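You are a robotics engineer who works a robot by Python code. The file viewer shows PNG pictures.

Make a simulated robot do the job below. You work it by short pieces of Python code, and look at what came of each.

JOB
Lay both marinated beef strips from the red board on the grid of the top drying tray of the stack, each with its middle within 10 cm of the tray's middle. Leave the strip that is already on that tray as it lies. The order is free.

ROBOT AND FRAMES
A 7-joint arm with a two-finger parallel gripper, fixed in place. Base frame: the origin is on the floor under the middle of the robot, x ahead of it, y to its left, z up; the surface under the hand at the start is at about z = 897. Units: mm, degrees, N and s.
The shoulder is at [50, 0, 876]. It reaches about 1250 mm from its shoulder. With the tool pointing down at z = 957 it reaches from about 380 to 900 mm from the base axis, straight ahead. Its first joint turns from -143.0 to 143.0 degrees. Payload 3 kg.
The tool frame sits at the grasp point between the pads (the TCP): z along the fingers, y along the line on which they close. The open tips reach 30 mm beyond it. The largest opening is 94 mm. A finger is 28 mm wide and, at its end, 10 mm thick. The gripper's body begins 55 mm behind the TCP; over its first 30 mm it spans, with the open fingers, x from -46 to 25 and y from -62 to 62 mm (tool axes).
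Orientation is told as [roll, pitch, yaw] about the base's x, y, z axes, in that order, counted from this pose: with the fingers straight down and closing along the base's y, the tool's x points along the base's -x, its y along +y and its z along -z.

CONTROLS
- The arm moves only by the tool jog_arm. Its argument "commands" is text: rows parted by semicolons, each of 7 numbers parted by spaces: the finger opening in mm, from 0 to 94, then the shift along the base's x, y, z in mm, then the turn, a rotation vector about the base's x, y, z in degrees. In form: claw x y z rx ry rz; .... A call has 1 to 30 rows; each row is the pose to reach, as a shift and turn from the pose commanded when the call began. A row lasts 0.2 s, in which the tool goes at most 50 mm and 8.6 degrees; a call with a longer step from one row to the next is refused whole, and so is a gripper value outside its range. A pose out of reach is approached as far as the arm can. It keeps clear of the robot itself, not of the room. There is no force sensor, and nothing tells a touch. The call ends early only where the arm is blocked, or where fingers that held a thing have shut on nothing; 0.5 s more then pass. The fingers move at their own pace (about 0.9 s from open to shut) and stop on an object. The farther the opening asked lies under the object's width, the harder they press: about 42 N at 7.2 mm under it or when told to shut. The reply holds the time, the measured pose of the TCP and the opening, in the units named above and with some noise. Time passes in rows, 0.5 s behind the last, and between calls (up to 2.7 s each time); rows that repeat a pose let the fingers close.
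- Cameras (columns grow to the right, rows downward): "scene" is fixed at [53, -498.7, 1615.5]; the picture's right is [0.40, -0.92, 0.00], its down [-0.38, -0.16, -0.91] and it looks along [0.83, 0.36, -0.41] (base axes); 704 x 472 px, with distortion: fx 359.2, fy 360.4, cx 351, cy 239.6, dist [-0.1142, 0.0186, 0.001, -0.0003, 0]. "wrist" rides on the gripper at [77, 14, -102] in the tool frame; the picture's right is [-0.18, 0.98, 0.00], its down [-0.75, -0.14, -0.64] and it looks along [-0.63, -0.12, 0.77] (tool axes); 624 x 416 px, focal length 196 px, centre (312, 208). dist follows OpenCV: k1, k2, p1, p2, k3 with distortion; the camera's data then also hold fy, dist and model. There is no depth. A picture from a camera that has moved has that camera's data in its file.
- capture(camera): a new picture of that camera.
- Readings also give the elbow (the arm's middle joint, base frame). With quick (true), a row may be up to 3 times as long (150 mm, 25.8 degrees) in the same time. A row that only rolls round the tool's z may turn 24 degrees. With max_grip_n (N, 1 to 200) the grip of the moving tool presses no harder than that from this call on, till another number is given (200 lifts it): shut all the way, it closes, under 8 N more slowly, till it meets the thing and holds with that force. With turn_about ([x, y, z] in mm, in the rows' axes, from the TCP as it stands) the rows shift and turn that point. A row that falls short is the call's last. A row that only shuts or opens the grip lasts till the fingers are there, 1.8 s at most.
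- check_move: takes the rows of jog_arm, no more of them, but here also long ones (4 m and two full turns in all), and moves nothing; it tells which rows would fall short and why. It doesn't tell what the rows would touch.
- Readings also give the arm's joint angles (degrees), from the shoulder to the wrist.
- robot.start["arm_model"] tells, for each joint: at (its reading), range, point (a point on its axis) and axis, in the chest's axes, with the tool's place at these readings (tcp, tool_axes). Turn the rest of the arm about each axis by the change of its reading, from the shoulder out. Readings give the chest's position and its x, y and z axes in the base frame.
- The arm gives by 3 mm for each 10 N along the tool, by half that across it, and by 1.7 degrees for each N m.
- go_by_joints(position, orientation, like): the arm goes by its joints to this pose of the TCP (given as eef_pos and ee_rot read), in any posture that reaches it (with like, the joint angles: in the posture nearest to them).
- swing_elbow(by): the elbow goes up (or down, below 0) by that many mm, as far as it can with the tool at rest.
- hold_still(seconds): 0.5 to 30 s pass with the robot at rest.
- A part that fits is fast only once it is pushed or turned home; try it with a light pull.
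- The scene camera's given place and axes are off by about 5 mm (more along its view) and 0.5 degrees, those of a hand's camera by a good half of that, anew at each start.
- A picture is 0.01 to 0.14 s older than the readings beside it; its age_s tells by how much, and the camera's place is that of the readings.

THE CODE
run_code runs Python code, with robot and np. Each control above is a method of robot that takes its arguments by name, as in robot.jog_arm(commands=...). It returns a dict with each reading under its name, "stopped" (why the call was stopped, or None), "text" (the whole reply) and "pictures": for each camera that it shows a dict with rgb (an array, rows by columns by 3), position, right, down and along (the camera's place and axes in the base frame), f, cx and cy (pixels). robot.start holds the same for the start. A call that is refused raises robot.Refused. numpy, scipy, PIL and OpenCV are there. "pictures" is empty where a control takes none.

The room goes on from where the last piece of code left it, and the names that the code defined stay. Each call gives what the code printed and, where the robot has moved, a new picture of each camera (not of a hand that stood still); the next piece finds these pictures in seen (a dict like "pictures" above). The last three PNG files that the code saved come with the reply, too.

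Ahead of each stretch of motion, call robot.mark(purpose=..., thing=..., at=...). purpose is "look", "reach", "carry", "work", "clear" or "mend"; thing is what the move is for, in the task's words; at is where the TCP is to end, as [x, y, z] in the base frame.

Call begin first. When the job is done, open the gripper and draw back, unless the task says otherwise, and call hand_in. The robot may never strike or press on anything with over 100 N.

Request:
begin()

```text
The code runs in /workdir/runs/start0.
time_s: 0.0
eef_pos: [388.4, 497.6, 1159.3]
ee_rot: [0.0, 0.0, 0.0]
width: 94.1
joint angles: [-53.5, 8.2, -1.5, 16.6, 2.7, 29.7, 54.7]
elbow: [238.9, 283.0, 1469.3]
chest position: [0.9, 0.2, 960.7]
chest axes: [[1.0, 0.0004, 0.0], [-0.0004, 1.0, -0.0001], [0.0, 0.0001, 1.0]]
at 0 s; pictures: scene, wrist
```

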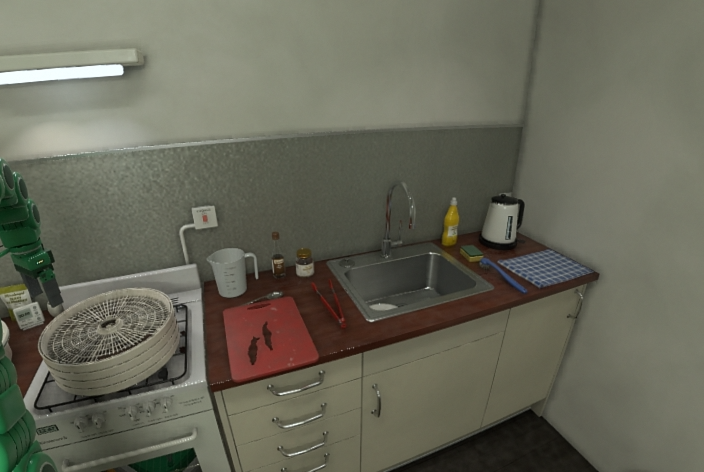

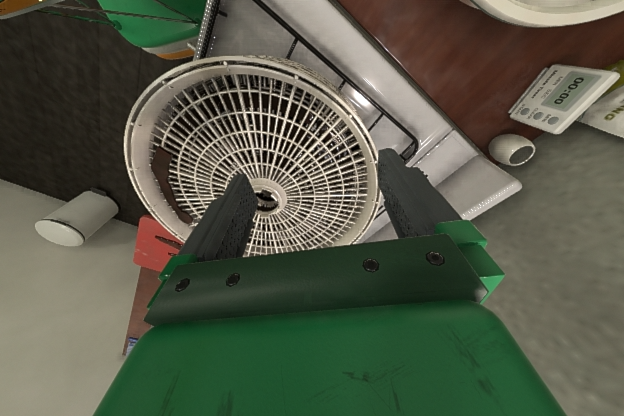

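```python
from PIL import Image
import cv2
s=robot.start
print({k:v for k,v in s.items() if k not in('pictures',)})
for k,p in s['pictures'].items():
    print(k,{a:b for a,b in p.items() if a!='rgb'})
def crop(p,box,sc,name):
    im=Image.fromarray(p['rgb']).crop(box)
    im=im.resize((im.width*sc,im.height*sc),Image.BICUBIC); im.save(name)
sc=s['pictures']['scene']; wr=s['pictures']['wrist']
crop(sc,(200,270,360,400),7,'a.png')
crop(sc,(20,260,220,420),6,'b.png')
crop(wr,(110,40,400,290),4,'c.png')
```

```text
{'stopped': None, 'text': 'time_s: 0.0\neef_pos: [388.4, 497.6, 1159.3]\nee_rot: [0.0, 0.0, 0.0]\nwidth: 94.1\njoint angles: [-53.5, 8.2, -1.5, 16.6, 2.7, 29.7, 54.7]\nelbow: [238.9, 283.0, 1469.3]\nchest position: [0.9, 0.2, 960.7]\nchest axes: [[1.0, 0.0004, 0.0], [-0.0004, 1.0, -0.0001], [0.0, 0.0001, 1.0]]', 'time_s': 0.0, 'eef_pos': [388.4, 497.6, 1159.3], 'ee_rot': [0.0, 0.0, 0.0], 'width': 94.1, 'joint angles': [-53.5, 8.2, -1.5, 16.6, 2.7, 29.7, 54.7], 'elbow': [238.9, 283.0, 1469.3], 'chest position': [0.9, 0.2, 960.7], 'chest axes': [[1.0, 0.0004, 0.0], [-0.0004, 1.0, -0.0001], [0.0, 0.0001, 1.0]], 'arm_model': {'at': [-53.53, 8.21, -1.5, 16.57, 2.73, 29.69, 54.72], 'range': [[-141.0, 141.0], [-24.0, 37.0], [-36.0, 36.0], [-17.0, 37.0], [-164.0, 164.0], [-39.0, 39.0], [-172.0, 172.0]], 'point': [[50.0, -0.1, -84.8], [70.6, 27.9, 159.7], [109.5, 84.0, 308.4], [237.8, 282.5, 509.7], [285.0, 349.3, 508.4], [388.9, 496.3, 394.5], [388.9, 496.3, 334.5]], 'axis': [[0.0, 0.0001, -1.0], [-2.4127, 1.783, 0.0], [1.0805, 1.4621, -0.8337], [-3.2644, 2.3038, -0.1904], [0.5772, 0.8165, -0.0163], [-2.4497, 1.7317, 0.0001], [0.0001, 0.0002, -1.0]], 'slides': [False, False, False, False, False, False, False], 'tcp': [388.9, 496.3, 199.5], 'tool_axes': [[-1.0, -0.0004,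 -0.0001], [-0.0004, 1.0, 0.0002], [0.0001, 0.0002, -1.0]]}}
scene {'position': array([  53. , -498.7, 1615.5]), 'right': array([ 0.4005, -0.9163,  0.    ]), 'down': array([-0.3774, -0.1649, -0.9112]), 'along': array([ 0.835 ,  0.3649, -0.4119]), 'f': 359.2, 'cx': 351.0, 'cy': 239.6, 'fy': 360.4, 'dist': array([-0.1142,  0.0186,  0.001 , -0.0003,  0.    ]), 'model': 'radial', 'age_s': 0.074}
wrist {'position': array([ 310.9,  512.7, 1262.2]), 'right': array([ 0.1827,  0.9831, -0.0013]), 'down': array([ 0.7539, -0.1392,  0.6421]), 'along': array([ 0.6311, -0.1182, -0.7666]), 'f': 196.2, 'cx': 312.0, 'cy': 208.0, 'age_s': 0.04}
at 0 s; pictures: a.png, b.png, c.png
```

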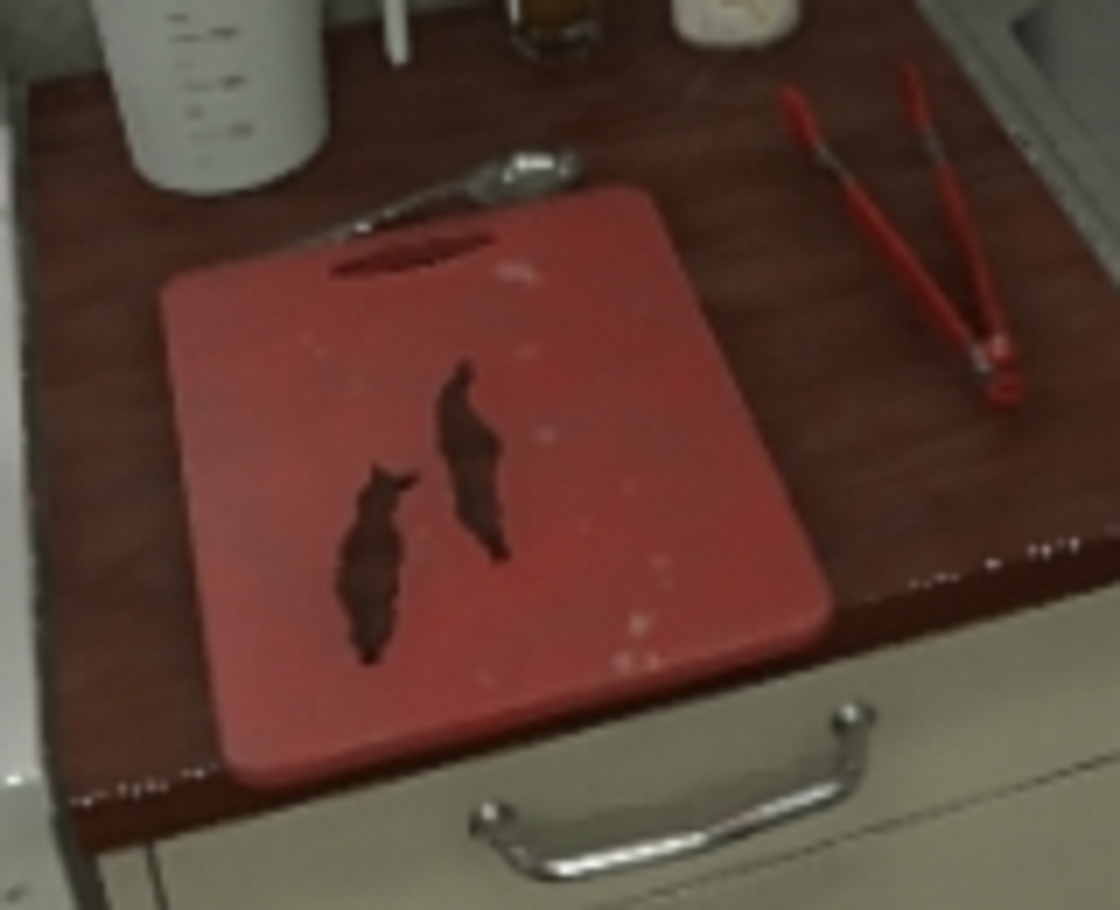

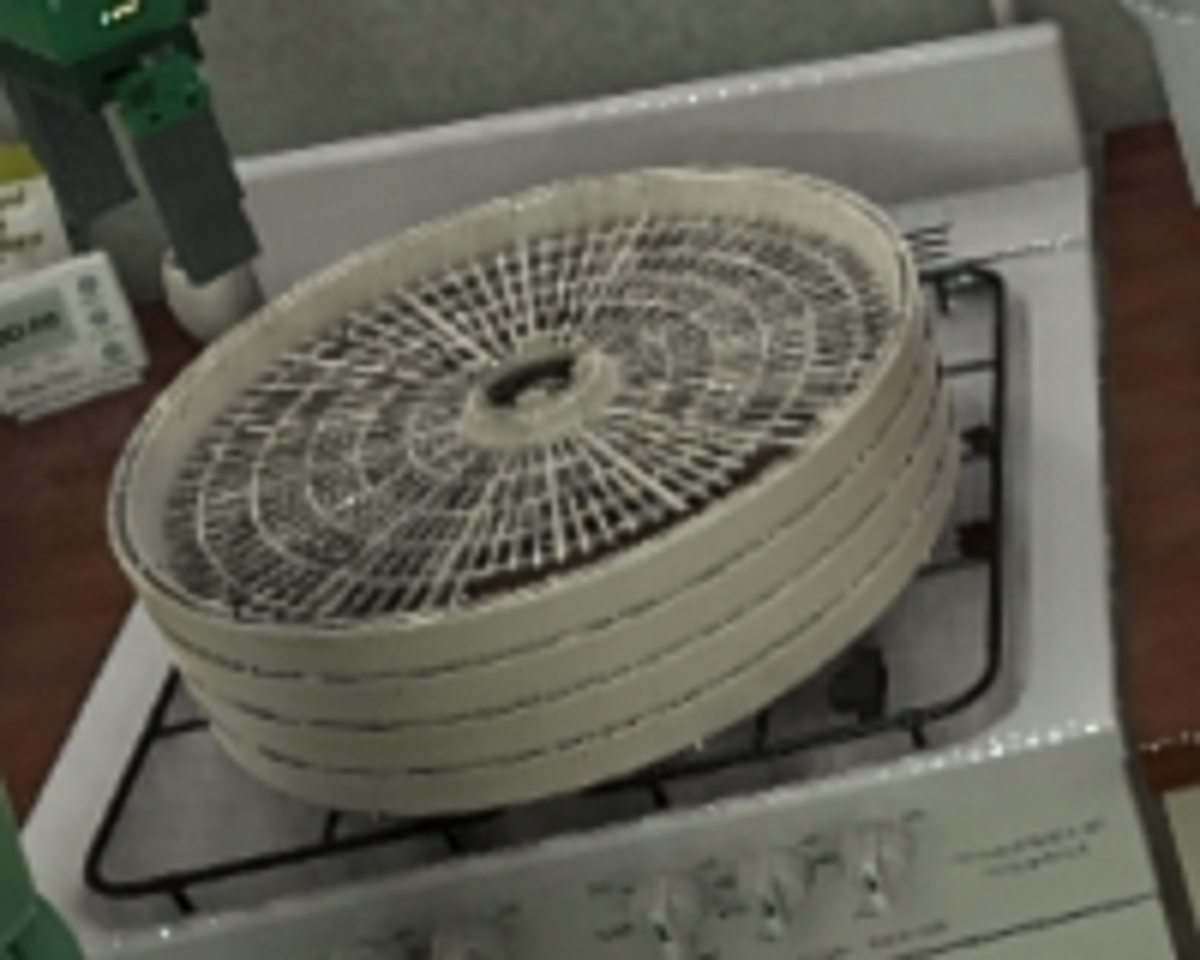

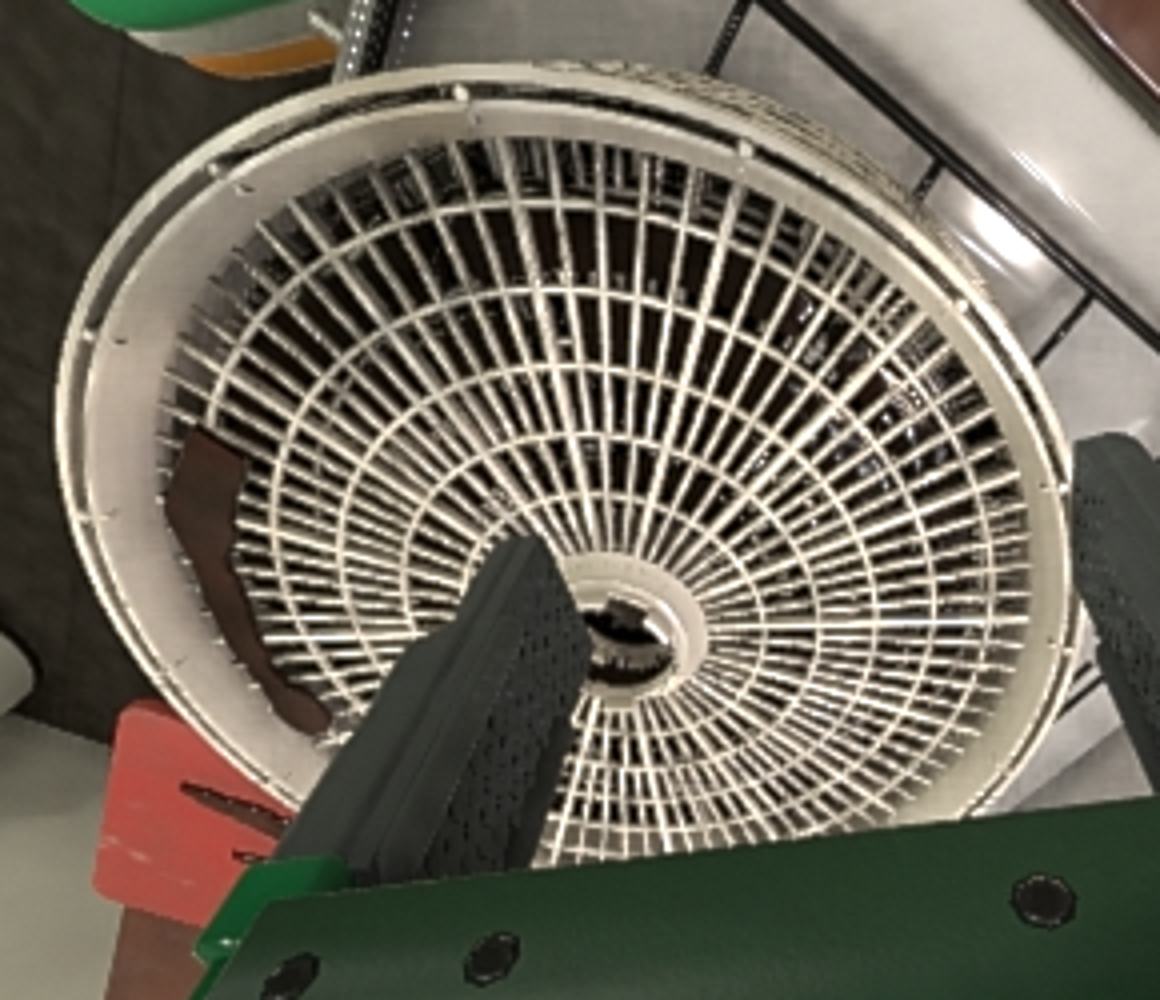

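```python
def ray(p,u,v):
    if 'dist' in p:
        K=np.array([[p['f'],0,p['cx']],[0,p['fy'],p['cy']],[0,0,1]])
        x,y=cv2.undistortPointsIter(np.array([[[u,v]]],float),K,np.array(p['dist']),None,None,(3,100,1e-9))[0,0]
    else:
        x,y=(u-p['cx'])/p['f'],(v-p['cy'])/p['f']
    d=x*np.array(p['right'])+y*np.array(p['down'])+np.array(p['along'])
    return np.array(p['position'],float),d/np.linalg.norm(d)
def onz(p,u,v,z):
    o,d=ray(p,u,v); return o+d*(z-o[2])/d[2]
def proj(p,P):
    P=np.atleast_2d(P)-p['position']
    x=P@p['right']/(P@p['along']); y=P@p['down']/(P@p['along'])
    if 'dist' in p:
        k1,k2,p1,p2,k3=p['dist']; r=x*x+y*y; f=1+k1*r+k2*r*r+k3*r**3
        x,y=x*f+2*p1*x*y+p2*(r+2*x*x),y*f+p1*(r+2*y*y)+2*p2*x*y
    return np.stack([p['cx']+p['f']*x,p['cy']+p.get('fy',p['f'])*y],-1)
def tri(*rs):
    A=np.zeros((3,3));b=np.zeros(3)
    for o,d in rs:
        M=np.eye(3)-np.outer(d,d);A+=M;b+=M@o
    P=np.linalg.solve(A,b)
    return P,[round(float(np.linalg.norm(np.cross(P-o,d))),1) for o,d in rs]
np.set_printoptions(precision=1,suppress=True)
def A(u,v): return (200+(u+.5)/7-.5,270+(v+.5)/7-.5)
def B(u,v): return (20+(u+.5)/6-.5,260+(v+.5)/6-.5)
def C(u,v): return (110+(u+.5)/4-.5,40+(v+.5)/4-.5)
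print('hub',tri(ray(sc,*B(535,380)),ray(wr,*C(615,638))))
print('strip end',tri(ray(sc,*B(790,448)),ray(wr,*C(325,730))))
print('board corner',tri(ray(sc,*A(235,775)),ray(wr,*C(125,705))))
print('board corner2',tri(ray(sc,*A(835,620)),ray(wr,*C(95,890))))
print('strip tip',tri(ray(sc,*A(370,662)),ray(wr,*C(182,787))))
print('strip tip2',tri(ray(sc,*A(502,560)),ray(wr,*C(233,855))))
for z in (897,907):
  for n,q in dict(s1a=(370,662),s1m=(370,565),s1b=(385,470),s2a=(502,560),s2m=(472,460),s2b=(465,362),c1=(235,775),c2=(835,620),c3=(640,180),c4=(158,285)).items():
    print(z,n,onz(sc,*A(*q),z))
```

```text
hub (array([ 473.9,  407.9, 1028.1]), [0.5, 0.5])
strip end (array([ 501.8,  267. , 1021.4]), [0.6, 0.6])
board corner (array([547.6,  50.1, 913.5]), [0.0, 0.0])
board corner2 (array([ 712.3, -113.3,  912.9]), [1.3, 1.3])
strip tip (array([615.2,  38.5, 916.8]), [0.5, 0.5])
strip tip2 (array([685.5,  25.2, 917. ]), [0.6, 0.6])
897 s1a [630.4  53.4 897. ]
897 s1m [676.7  88.5 897. ]
897 s1b [729.4 120.3 897. ]
897 s2a [702.8  39.8 897. ]
897 s2m [751.2  89.3 897. ]
897 s2b [808.3 133.8 897. ]
897 c1 [559.2  63.  897. ]
897 c2 [ 729. -104.  897.]
897 c3 [973.6 141.6 897. ]
897 c4 [795.  308.2 897. ]
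907 s1a [622.4  45.7 907. ]
907 s1m [668.   80.3 907. ]
907 s1b [719.9 111.7 907. ]
907 s2a [693.7  32.3 907. ]
907 s2m [741.5  81.1 907. ]
907 s2b [797.8 125.  907. ]
907 c1 [552.1  55.2 907. ]
907 c2 [ 719.6 -109.5  907. ]
907 c3 [960.8 132.7 907. ]
907 c4 [784.7 296.9 907. ]
at 0 s; pictures: none, as the robot has not moved
```

```python
from scipy.optimize import least_squares
rimB=[(108,520),(150,430),(260,305),(400,233),(520,195),(650,170),(780,172),(870,205),(915,270),(905,340),(840,425),(740,505),(600,577),(450,620),(300,636),(200,620),(135,580)]
rimC=[(55,420),(75,300),(130,210),(220,135),(330,85),(450,63),(1075,540),(1075,640),(1040,740),(990,805),(85,570),(150,690),(230,775),(1000,310),(1050,420)]
def res(x,Bp,Cp):
    r=[]
    for q in Bp: r.append(np.linalg.norm(onz(sc,*B(*q),x[2])[:2]-x[:2])-x[3])
    for q in Cp: r.append(np.linalg.norm(onz(wr,*C(*q),x[2])[:2]-x[:2])-x[3])
    return r
f=least_squares(res,[474,408,1040,165],args=(rimB,rimC));print(f.x,np.array(f.fun))
def ortho(p,c,z,half,s):
    g=np.arange(-half,half,1/s)
    Y,X=np.meshgrid(-g,-g)
    P=np.stack([c[0]+X,c[1]+Y,np.full_like(X,z)],-1).reshape(-1,3)
    uv=proj(p,P).reshape(len(g),len(g),2).astype(np.float32)
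    return cv2.remap(p['rgb'],uv[...,0],uv[...,1],cv2.INTER_CUBIC)
def grid(im,c,half,s,step=20):
    im=im.copy()
    for x in range(int((c[0]-half)//step+1)*step,int(c[0]+half),step):
        r=int((half-(x-c[0]))*s); cv2.putText(im,str(x),(0,r),0,.4,(255,255,0),1)
        for y in range(int((c[1]-half)//step+1)*step,int(c[1]+half),step):
            q=int((half-(y-c[1]))*s); cv2.circle(im,(q,r),1,(0,255,255),-1)
            cv2.putText(im,str(y),(q-10,12),0,.35,(255,255,0),1)
    return im
c=(474,408)
Image.fromarray(np.hstack([grid(ortho(p,c,1020,190,2),c,190,2) for p in (sc,wr)])).save('a.png')
c=(720,80)
Image.fromarray(grid(ortho(sc,c,914,130,4),c,130,4)).save('b.png')
```

```text
[ 473.6  404.3 1038.1  171.8] [-0.1 -7.1  3.5  1.4 -2.1 -1.2 -1.5 -2.6 -2.5 -1.3 -1.6  0.4  1.9  0.8
  1.6  1.3  0.3 -1.8 -1.4 -1.5 -1.5 -0.8 -0.  -1.4  0.5  2.5  3.4 -1.
  2.7  5.7  3.1  0.2]
at 0 s; pictures: a.png, b.png
```

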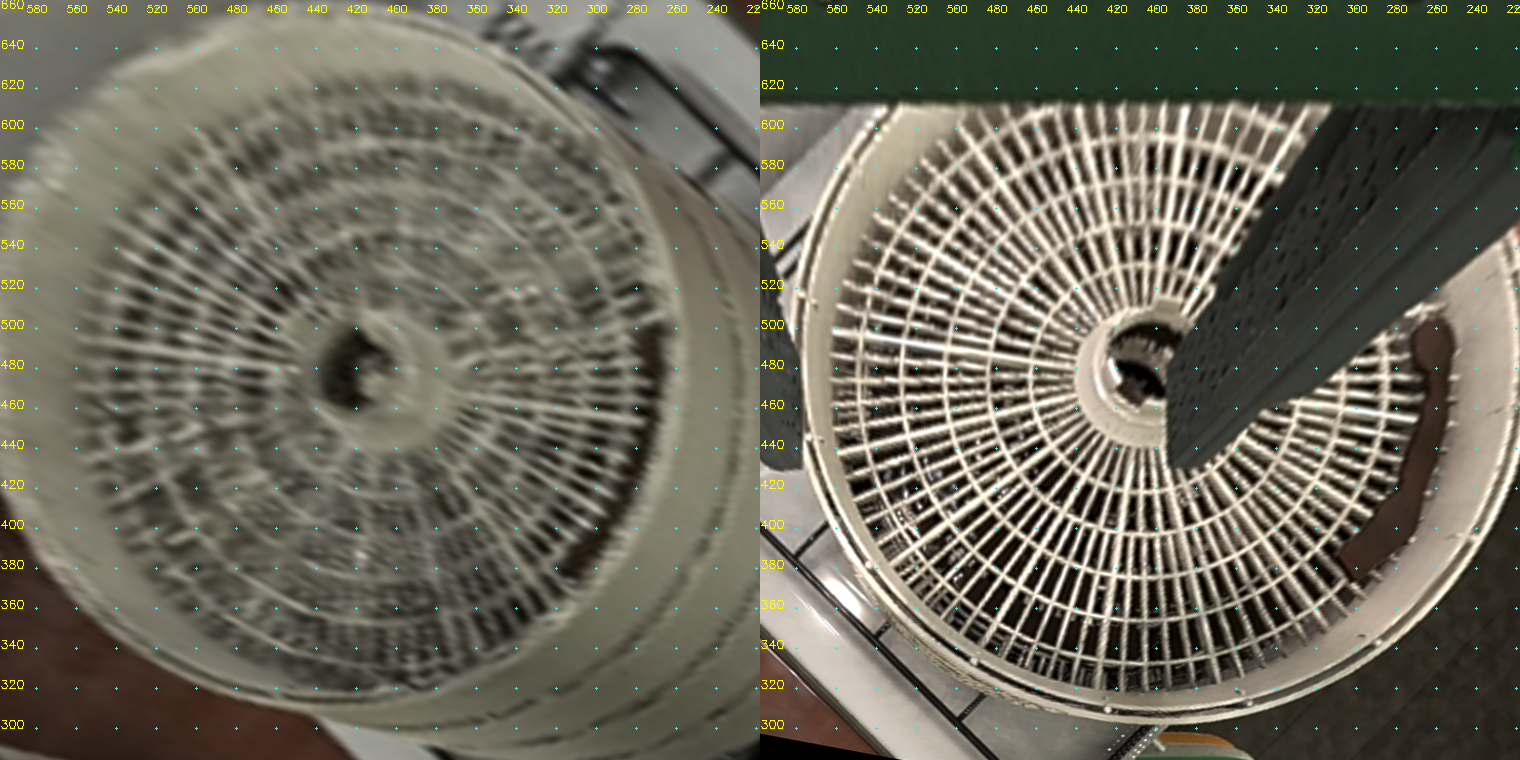

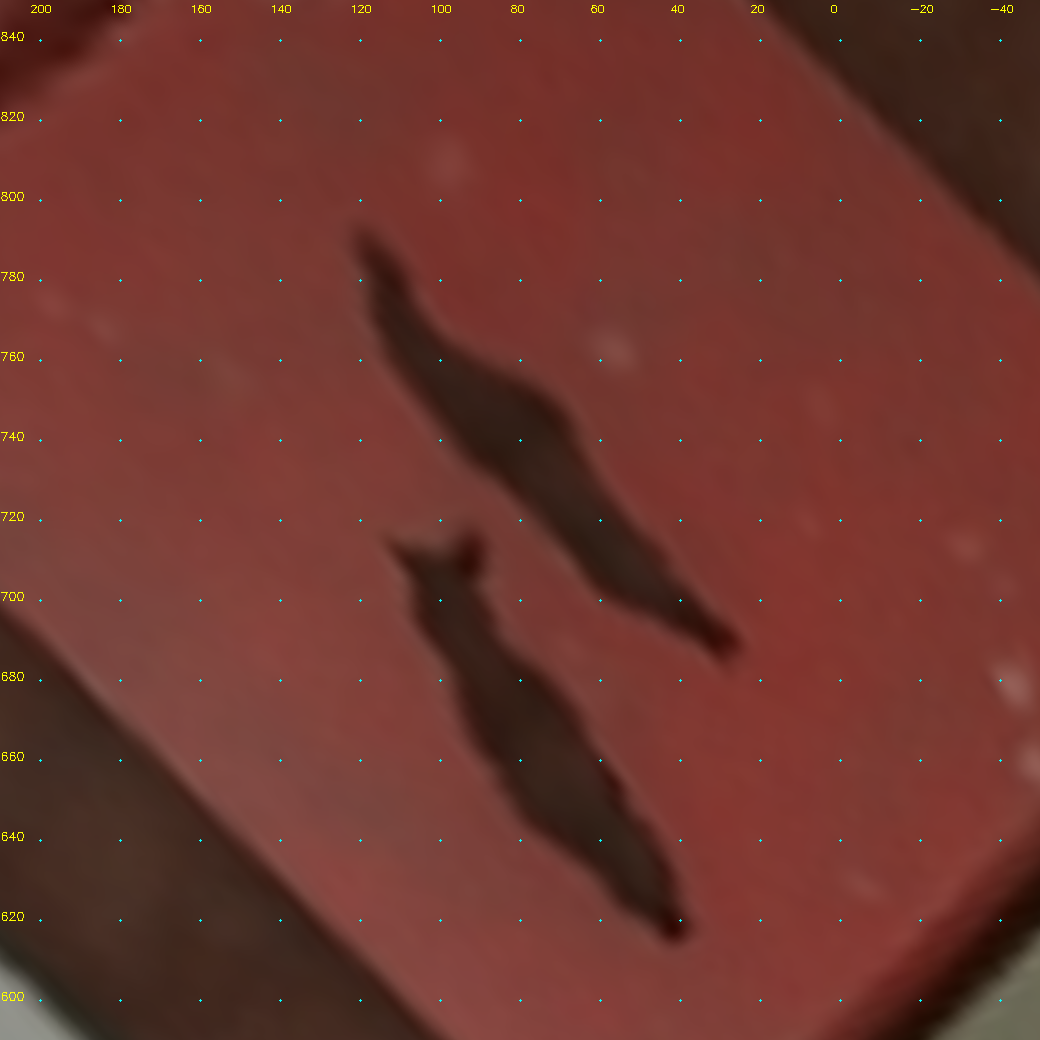

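```python
from scipy.spatial.transform import Rotation as Rot
from scipy.special import comb
cmd=dict(p=np.array([388.4,497.6,1159.3]),R=Rot.identity(),w=94.)
def bez(pts,t):
    pts=np.array(pts,float);n=len(pts)-1
    return sum(comb(n,i)*(t**i*(1-t)**(n-i))[:,None]*pts[i] for i in range(n+1))
def plan(ctrl,yaw=None,w=None,n=None,vmax=42,R=None):
    P=bez([cmd['p']]+list(ctrl),np.linspace(0,1,400))
    L=np.r_[0,np.cumsum(np.linalg.norm(np.diff(P,axis=0),axis=1))]
    R1=R if R is not None else (cmd['R'] if yaw is None else Rot.from_euler('z',yaw,degrees=True))
    rv=(R1*cmd['R'].inv()).as_rotvec(degrees=True)
    w1=cmd['w'] if w is None else w
    if n is None: n=int(max(2,np.ceil(1.5*L[-1]/vmax),np.ceil(1.5*np.linalg.norm(rv)/8)))
    t=np.arange(1,n+1)/n; e=3*t*t-2*t**3
    Q=np.stack([np.interp(e*L[-1],L,P[:,i]) for i in range(3)],1)
    rows=[[cmd['w']+(w1-cmd['w'])*k,*(q-cmd['p']),*(rv*k)] for q,k in zip(Q,e)]
    return rows
def txt(rows): return '; '.join(' '.join('%.2f'%v for v in r) for r in rows)
def go(rows,**kw):
    r=robot.jog_arm(commands=txt(rows),**kw)
    l=rows[-1]; cmd['p']=cmd['p']+np.array(l[1:4]); cmd['R']=Rot.from_rotvec(l[4:7],degrees=True)*cmd['R']; cmd['w']=l[0]
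    print('stopped',r['stopped'],'| cmd',cmd['p'],'| got',r['eef_pos'],r['ee_rot'],r['width'],r['joint angles'],'t',r['time_s'],list(r['pictures']))
    return r
rows=plan([(520,295,1165),(660,78,1140),(663,74,1010)],yaw=33,w=52)
for r in rows: r[0]=52
print(np.array(rows)[:,1:4]+cmd['p'])
print(robot.check_move(commands=txt(rows))['text'])
sc0,wr0=sc,wr
```

```text
[[ 390.4  494.5 1159.4]
 [ 396.2  485.5 1159.6]
 [ 405.4  471.4 1159.9]
 [ 417.6  452.6 1160. ]
 [ 432.4  429.9 1160. ]
 [ 449.3  403.7 1159.5]
 [ 468.   374.8 1158.4]
 [ 488.1  343.8 1156.5]
 [ 509.2  311.3 1153.5]
 [ 530.8  278.  1149.2]
 [ 552.4  244.5 1143.4]
 [ 573.7  211.6 1135.6]
 [ 594.1  180.1 1125.7]
 [ 613.   150.9 1113.2]
 [ 629.8  125.  1098. ]
 [ 643.6  103.7 1079.9]
 [ 653.6   88.4 1060. ]
 [ 659.5   79.3 1040.5]
 [ 662.1   75.4 1024.3]
 [ 662.9   74.2 1013.7]
 [ 663.    74.  1010. ]]
every row is in reach
at 0 s; pictures: scene, wrist
```

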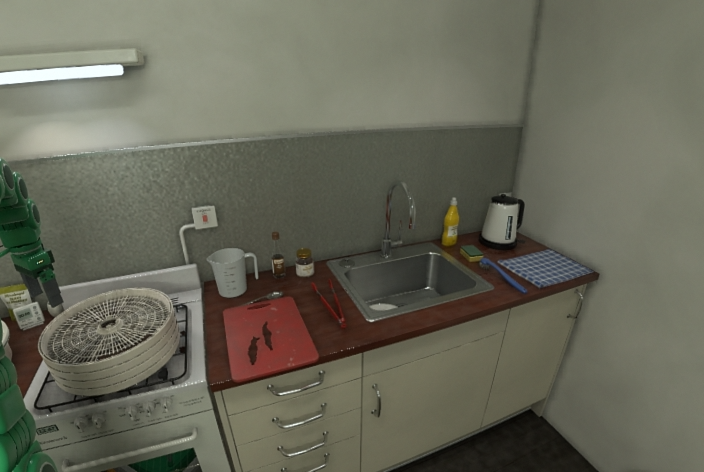

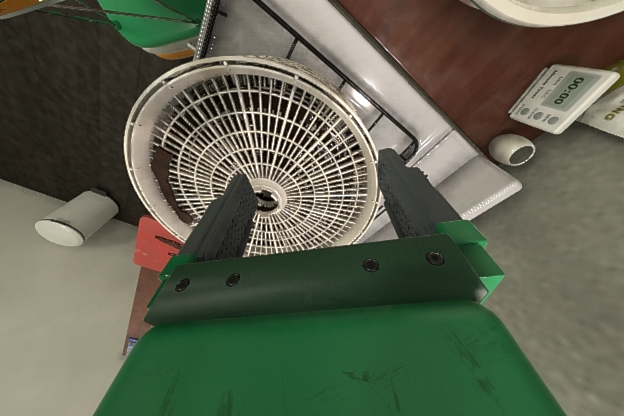

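```python
robot.mark(purpose='reach',thing='first marinated beef strip on the red board',at=[663,74,943])
rows=plan([(520,295,1165),(660,78,1140),(663,74,1005)],yaw=33,w=50)
r=go(rows)
```

```text
stopped None | cmd [ 663.   74. 1005.] | got [662.9, 73.5, 1005.0] [0.2, 0.1, 32.8] 51.8 [-25.7, 9.5, 17.3, 19.7, -31.7, 23.7, -13.9] t 4.7 []
at 5 s; pictures: scene, wrist
```

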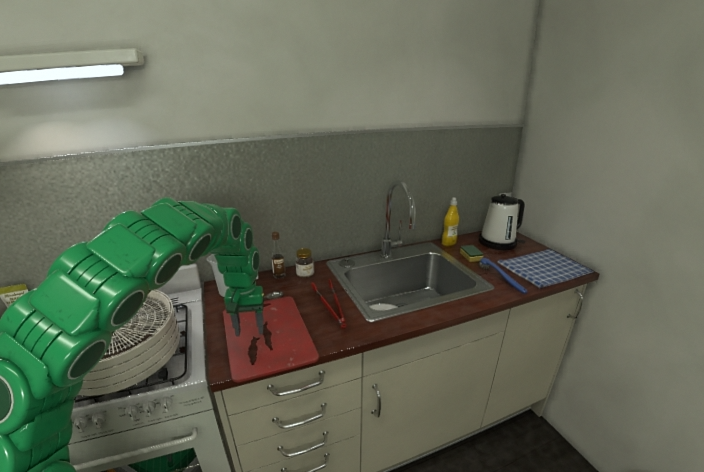

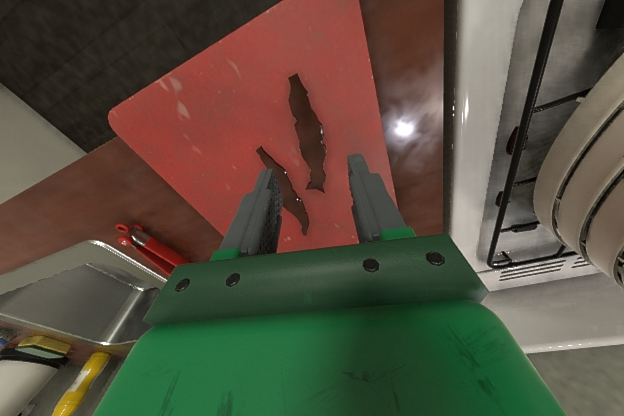

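```python
sc1,wr1=seen['scene'],seen['wrist']
print({a:b for a,b in wr1.items() if a!='rgb'})
crop(wr1,(230,60,400,250),6,'a.png')
crop(sc1,(200,270,360,400),7,'b.png')
c=(700,70)
Image.fromarray(np.hstack([grid(ortho(p,c,912,190,2),c,190,2) for p in (sc0,wr1)])).save('c.png')
```

```text
{'position': array([ 592. ,   45. , 1107.4]), 'right': array([-0.4,  0.9,  0. ]), 'down': array([0.7, 0.3, 0.6]), 'along': array([ 0.6,  0.2, -0.8]), 'f': 196.2, 'cx': 312.0, 'cy': 208.0, 'age_s': 0.042}
at 5 s; pictures: a.png, b.png, c.png
```

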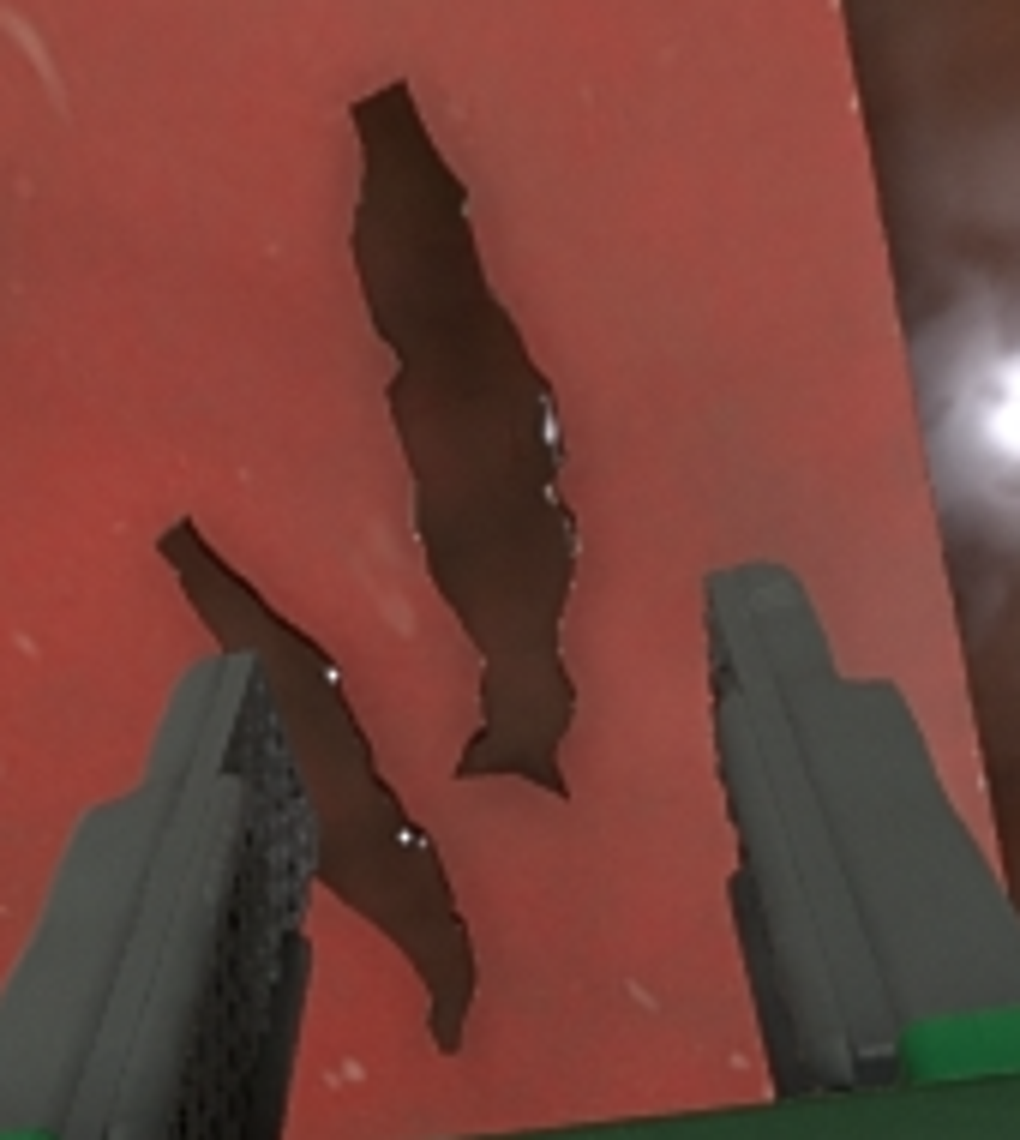

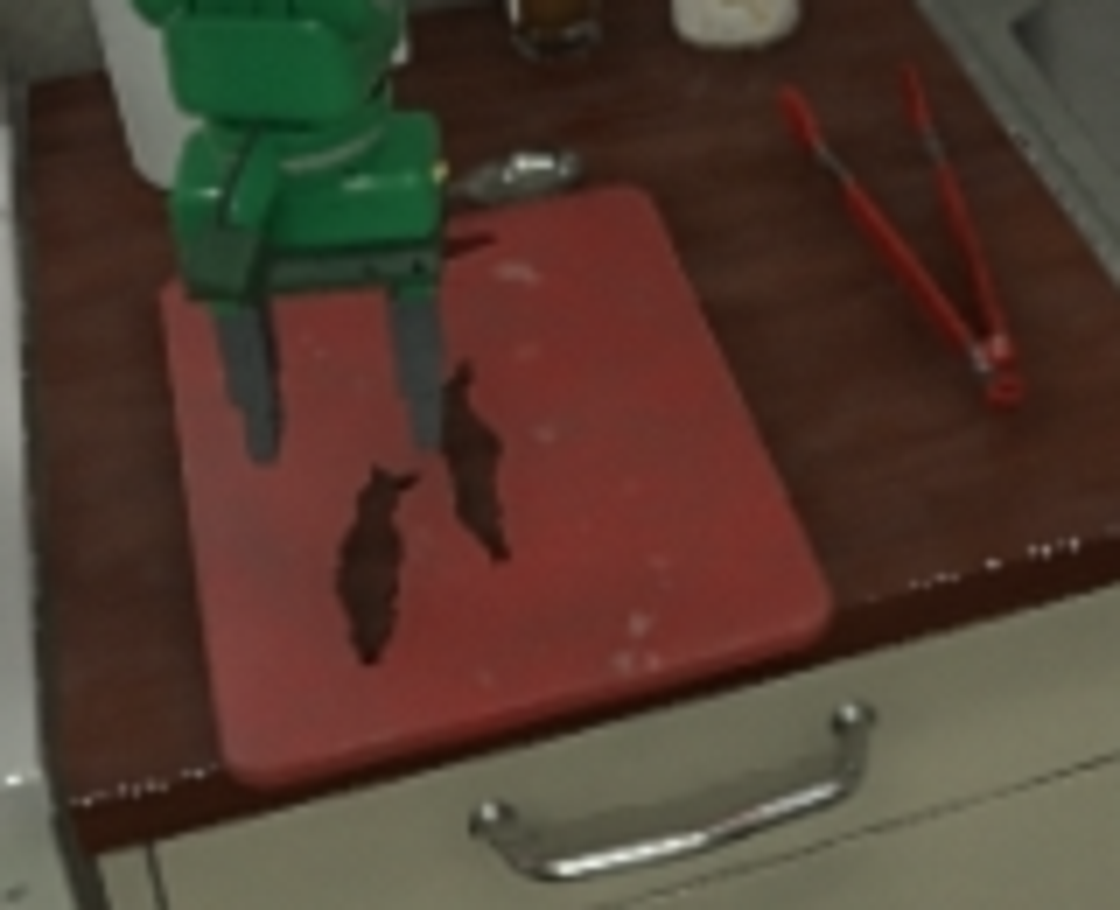

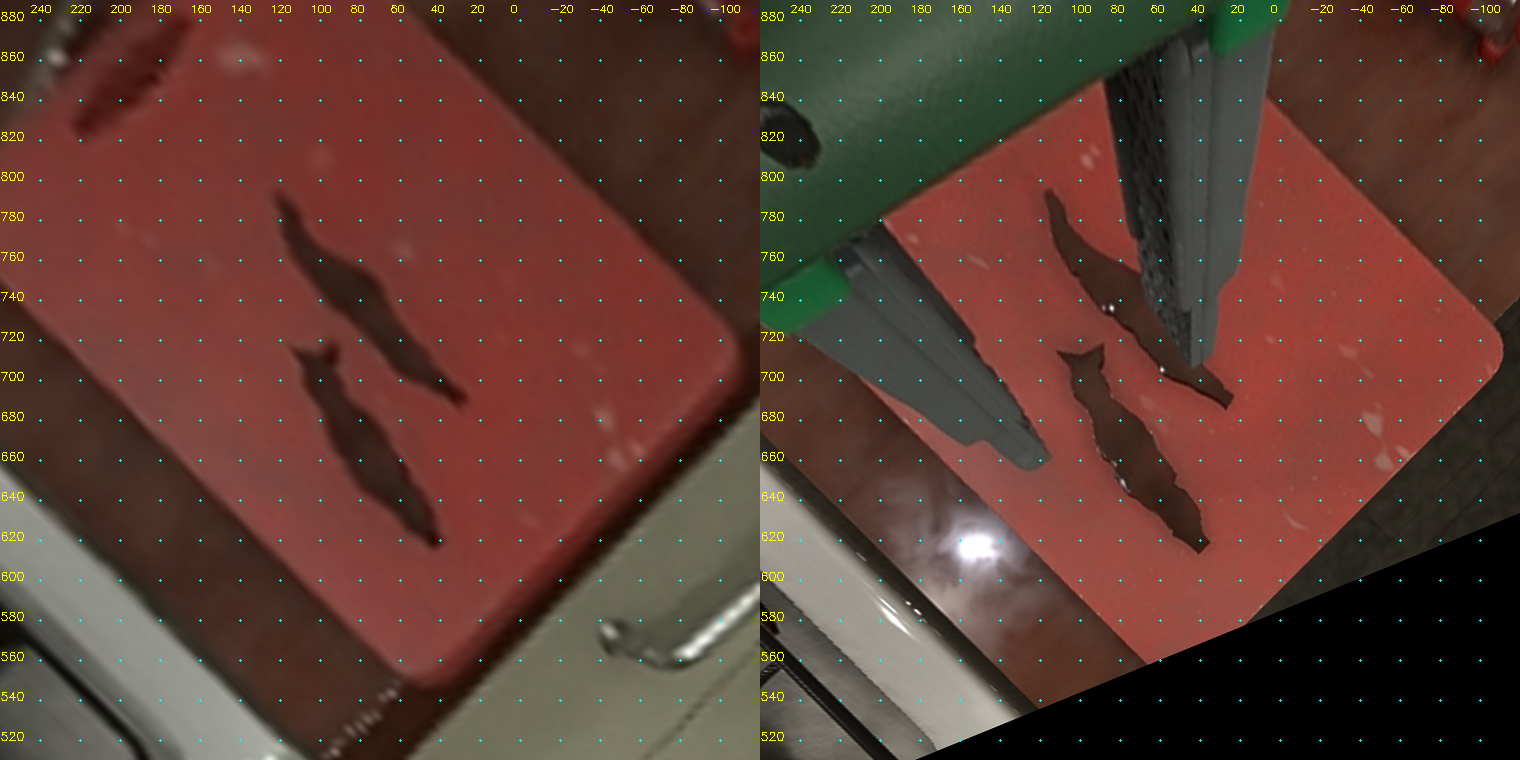

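```python
def D(u,v): return (230+(u+.5)/6-.5,60+(v+.5)/6-.5)
def toolR(r): return Rot.from_euler('xyz',r['ee_rot'],degrees=True).as_matrix()@np.diag([-1,1,-1])
def avg(cam,n=6):
    rs=[robot.capture(camera=cam) for _ in range(n)]
    ps=[x['pictures'][cam] for x in rs]
    p=dict(ps[0]); p['rgb']=np.mean([q['rgb'] for q in ps],0).round().astype(np.uint8)
    for k in('position','right','down','along'): p[k]=np.mean([q[k] for q in ps],0)
    return p,rs
wr1,rs=avg('wrist',4); sc1,rs2=avg('scene',4)
print(rs[-1]['text'])
Rt=toolR(r);p0=np.array(r['eef_pos']);w=r['width']
tips=np.array([p0+Rt@np.array([x,s*(w/2+t),30]) for s in(-1,1) for x in (14,-14) for t in (0,10)])
print((proj(wr1,tips)-[230,60]+.5)*6-.5)
print((proj(sc1,tips)-[200,270]+.5)*7-.5)
for n,a,d in [('s1tip',(370,662),(378,92)),('s1 tailL',(375,464),(568,798)),('s1 tailR',(419,478),(455,777)),('s2tip',(502,560),(172,530)),('s2far',(466,359),(450,1052))]:
    print(n,tri(ray(sc1,*A(*a)),ray(wr1,*D(*d))))
c=(700,50)
def enh(im):
    g=im[...,1].astype(float); g=g-cv2.GaussianBlur(g,(0,0),25); return np.clip(128+g*6,0,255).astype(np.uint8)
Image.fromarray(np.hstack([enh(ortho(p,c,908,170,2.5)) for p in (sc1,wr1)])).save('c.png')
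```

```text
taken
[[260.1 621.3]
 [182.7 634.9]
 [323.  803.4]
 [253.5 814.2]
 [682.  547.2]
 [767.7 532.1]
 [699.6 744.8]
 [775.7 732.9]]
[[417.6 462.7]
 [443.3 460.5]
 [422.  418.1]
 [447.1 416. ]
 [284.2 473.8]
 [258.4 475.9]
 [291.9 428.9]
 [266.7 430.9]]
s1tip (array([615.2,  38.5, 916.2]), [0.2, 0.2])
s1 tailL (array([712.4, 110.4, 916. ]), [0.4, 0.4])
s1 tailR (array([715.5,  88.4, 914.8]), [0.9, 0.9])
s2tip (array([686.5,  25.9, 915.6]), [0.4, 0.4])
s2far (array([784.6, 113.1, 921.5]), [0.0, 0.0])
at 5 s; pictures: c.png
```

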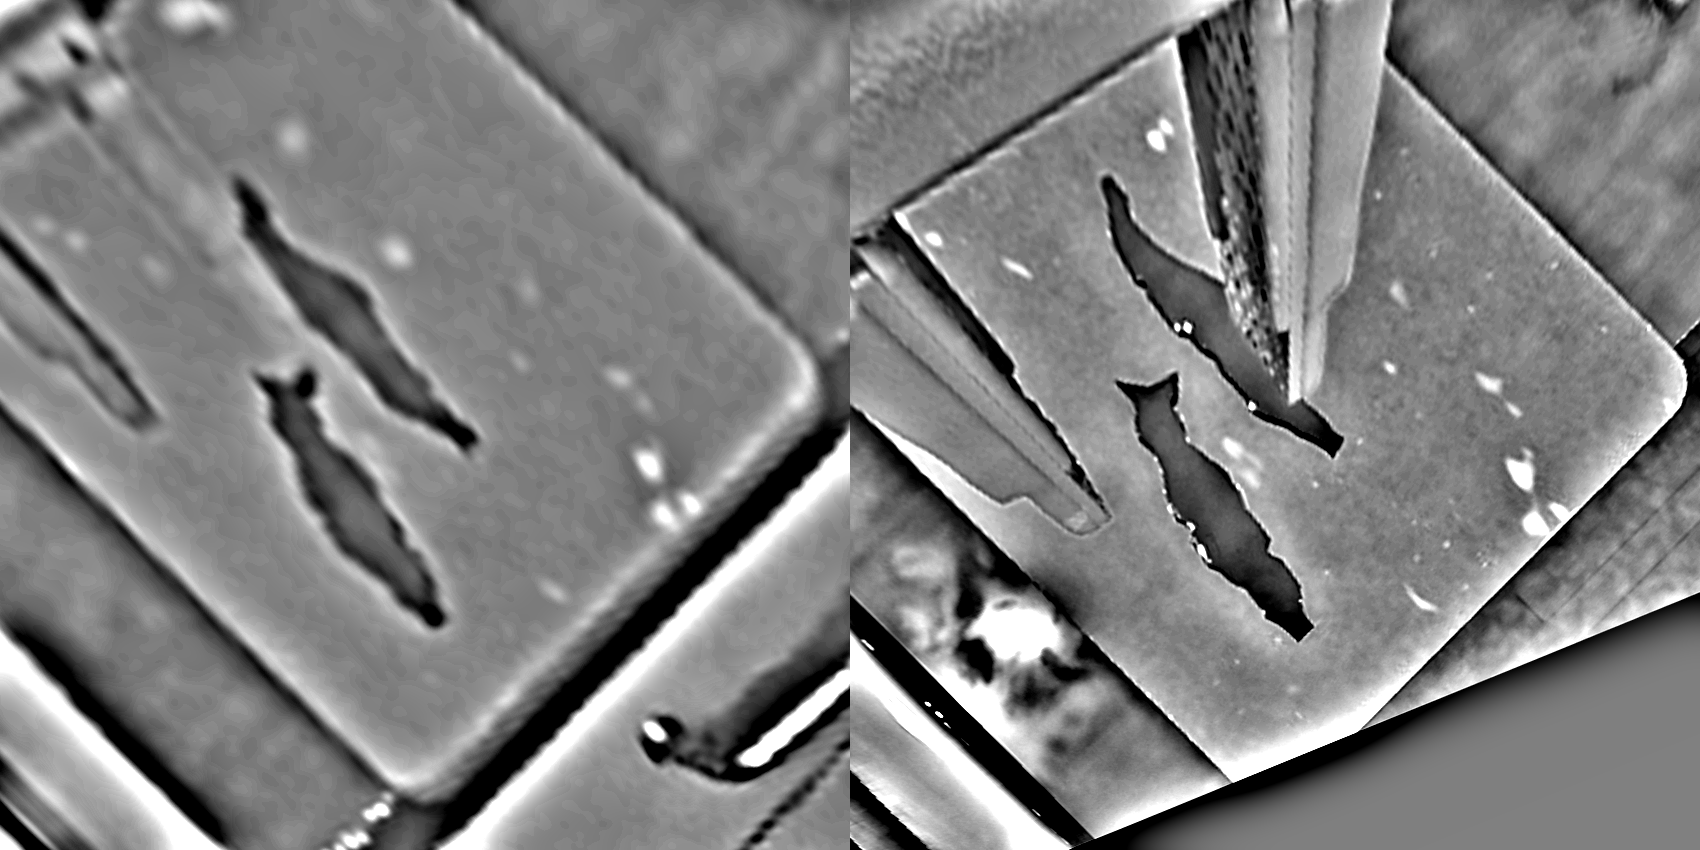

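```python
def strip_pts(p,c,z,half=90,s=4,thr=105):
    im=ortho(p,c,z,half,s)
    m=((im[...,0]<thr)&(im[...,0].astype(int)>im[...,1].astype(int)+5)).astype(np.uint8)
    m=cv2.morphologyEx(m,cv2.MORPH_OPEN,np.ones((5,5),np.uint8))
    n,l=cv2.connectedComponents(m); k=l[half*s,half*s]
    rr,cc=np.nonzero(l==k)
    return np.stack([c[0]+half-rr/s,c[1]+half-cc/s],1),im
def descr(P):
    m=P.mean(0);u,s_,vt=np.linalg.svd(P-m,full_matrices=False);d=vt[0]*np.sign(vt[0][0]);nn=np.array([-d[1],d[0]])
    a=(P-m)@d;b=(P-m)@nn
    print('mid',m,'ang',np.degrees(np.arctan2(d[1],d[0])),'ext',a.min(),a.max())
    for t in range(-50,60,10):
        k=abs(a-t)<2
        if k.any(): print(t,round(b[k].min(),1),round(b[k].max(),1))
    return m,d,nn
P1,im=strip_pts(wr1,(660,68),915);m1,d1,n1=descr(P1)
P2,im2=strip_pts(wr1,(735,72),915);descr(P2)
a=(P2-m1)@d1;b=(P2-m1)@n1;print('other strip near finger',b[abs(a)<16].max())
Image.fromarray(grid(im,(660,68),90,4,10)).save('a.png')
```

```text
mid [664.1  73.2] ang 33.36766204571796 ext -60.37676821402169 61.15086998209313
-50 -8.0 5.7
-40 -11.1 6.7
-30 -10.9 10.0
-20 -11.5 14.1
-10 -10.7 14.8
0 -11.8 13.8
10 -11.6 13.9
20 -8.4 11.2
30 -7.2 8.7
40 -10.2 9.8
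50 -16.3 5.0
mid [740.2  75.5] ang 35.10539584858483 ext -73.33653645567 74.38558111779703
-50 -11.1 5.8
-40 -6.1 8.7
-30 -6.3 9.2
-20 -7.0 10.1
-10 -7.6 12.1
0 -10.8 15.5
10 -16.9 16.3
20 -21.2 16.3
30 -23.9 16.8
40 -28.8 16.0
50 -33.5 13.1
other strip near finger -36.37174788514912
at 5 s; pictures: a.png
```

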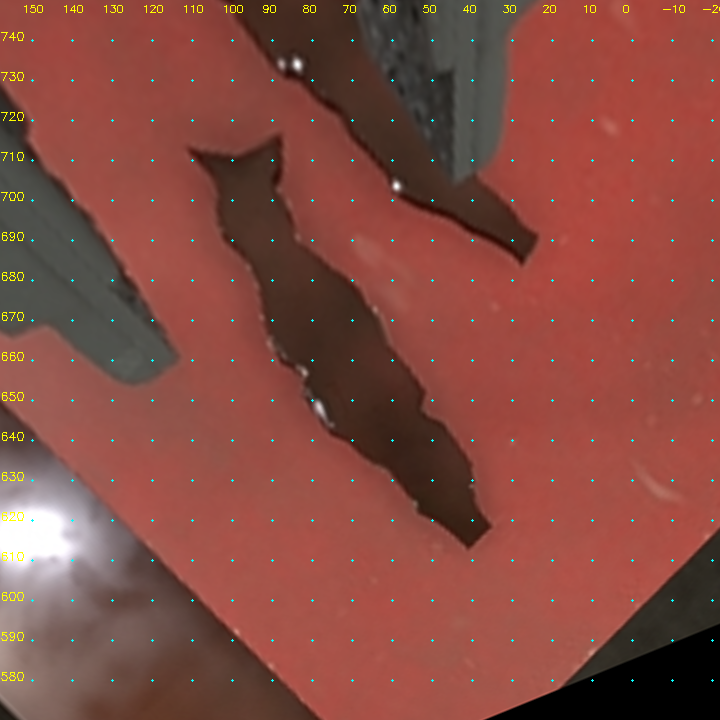

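```python
r1=r
r=go(plan([(663.3,74,960)],yaw=33.3,w=41,n=4))
wr2,_=avg('wrist',4); sc2,_=avg('scene',4)
crop(wr2,(210,80,400,280),5,'a.png')
crop(sc2,(200,270,360,400),7,'b.png')
c=(700,50)
Image.fromarray(np.hstack([enh(ortho(p,c,912,170,2.5)) for p in (wr1,wr2)])).save('c.png')
print(wr1['position'],wr2['position'])
```

```text
stopped None | cmd [663.3  74.  960. ] | got [663.2, 74.0, 959.8] [0.2, 0.1, 33.1] 42.2 [-24.1, 10.3, 17.1, 20.9, -32.2, 21.5, -13.1] t 6.0 []
[ 592.    45.  1107.4] [ 590.4   45.1 1063.1]
at 6 s; pictures: scene, wrist, a.png, b.png, c.png
```

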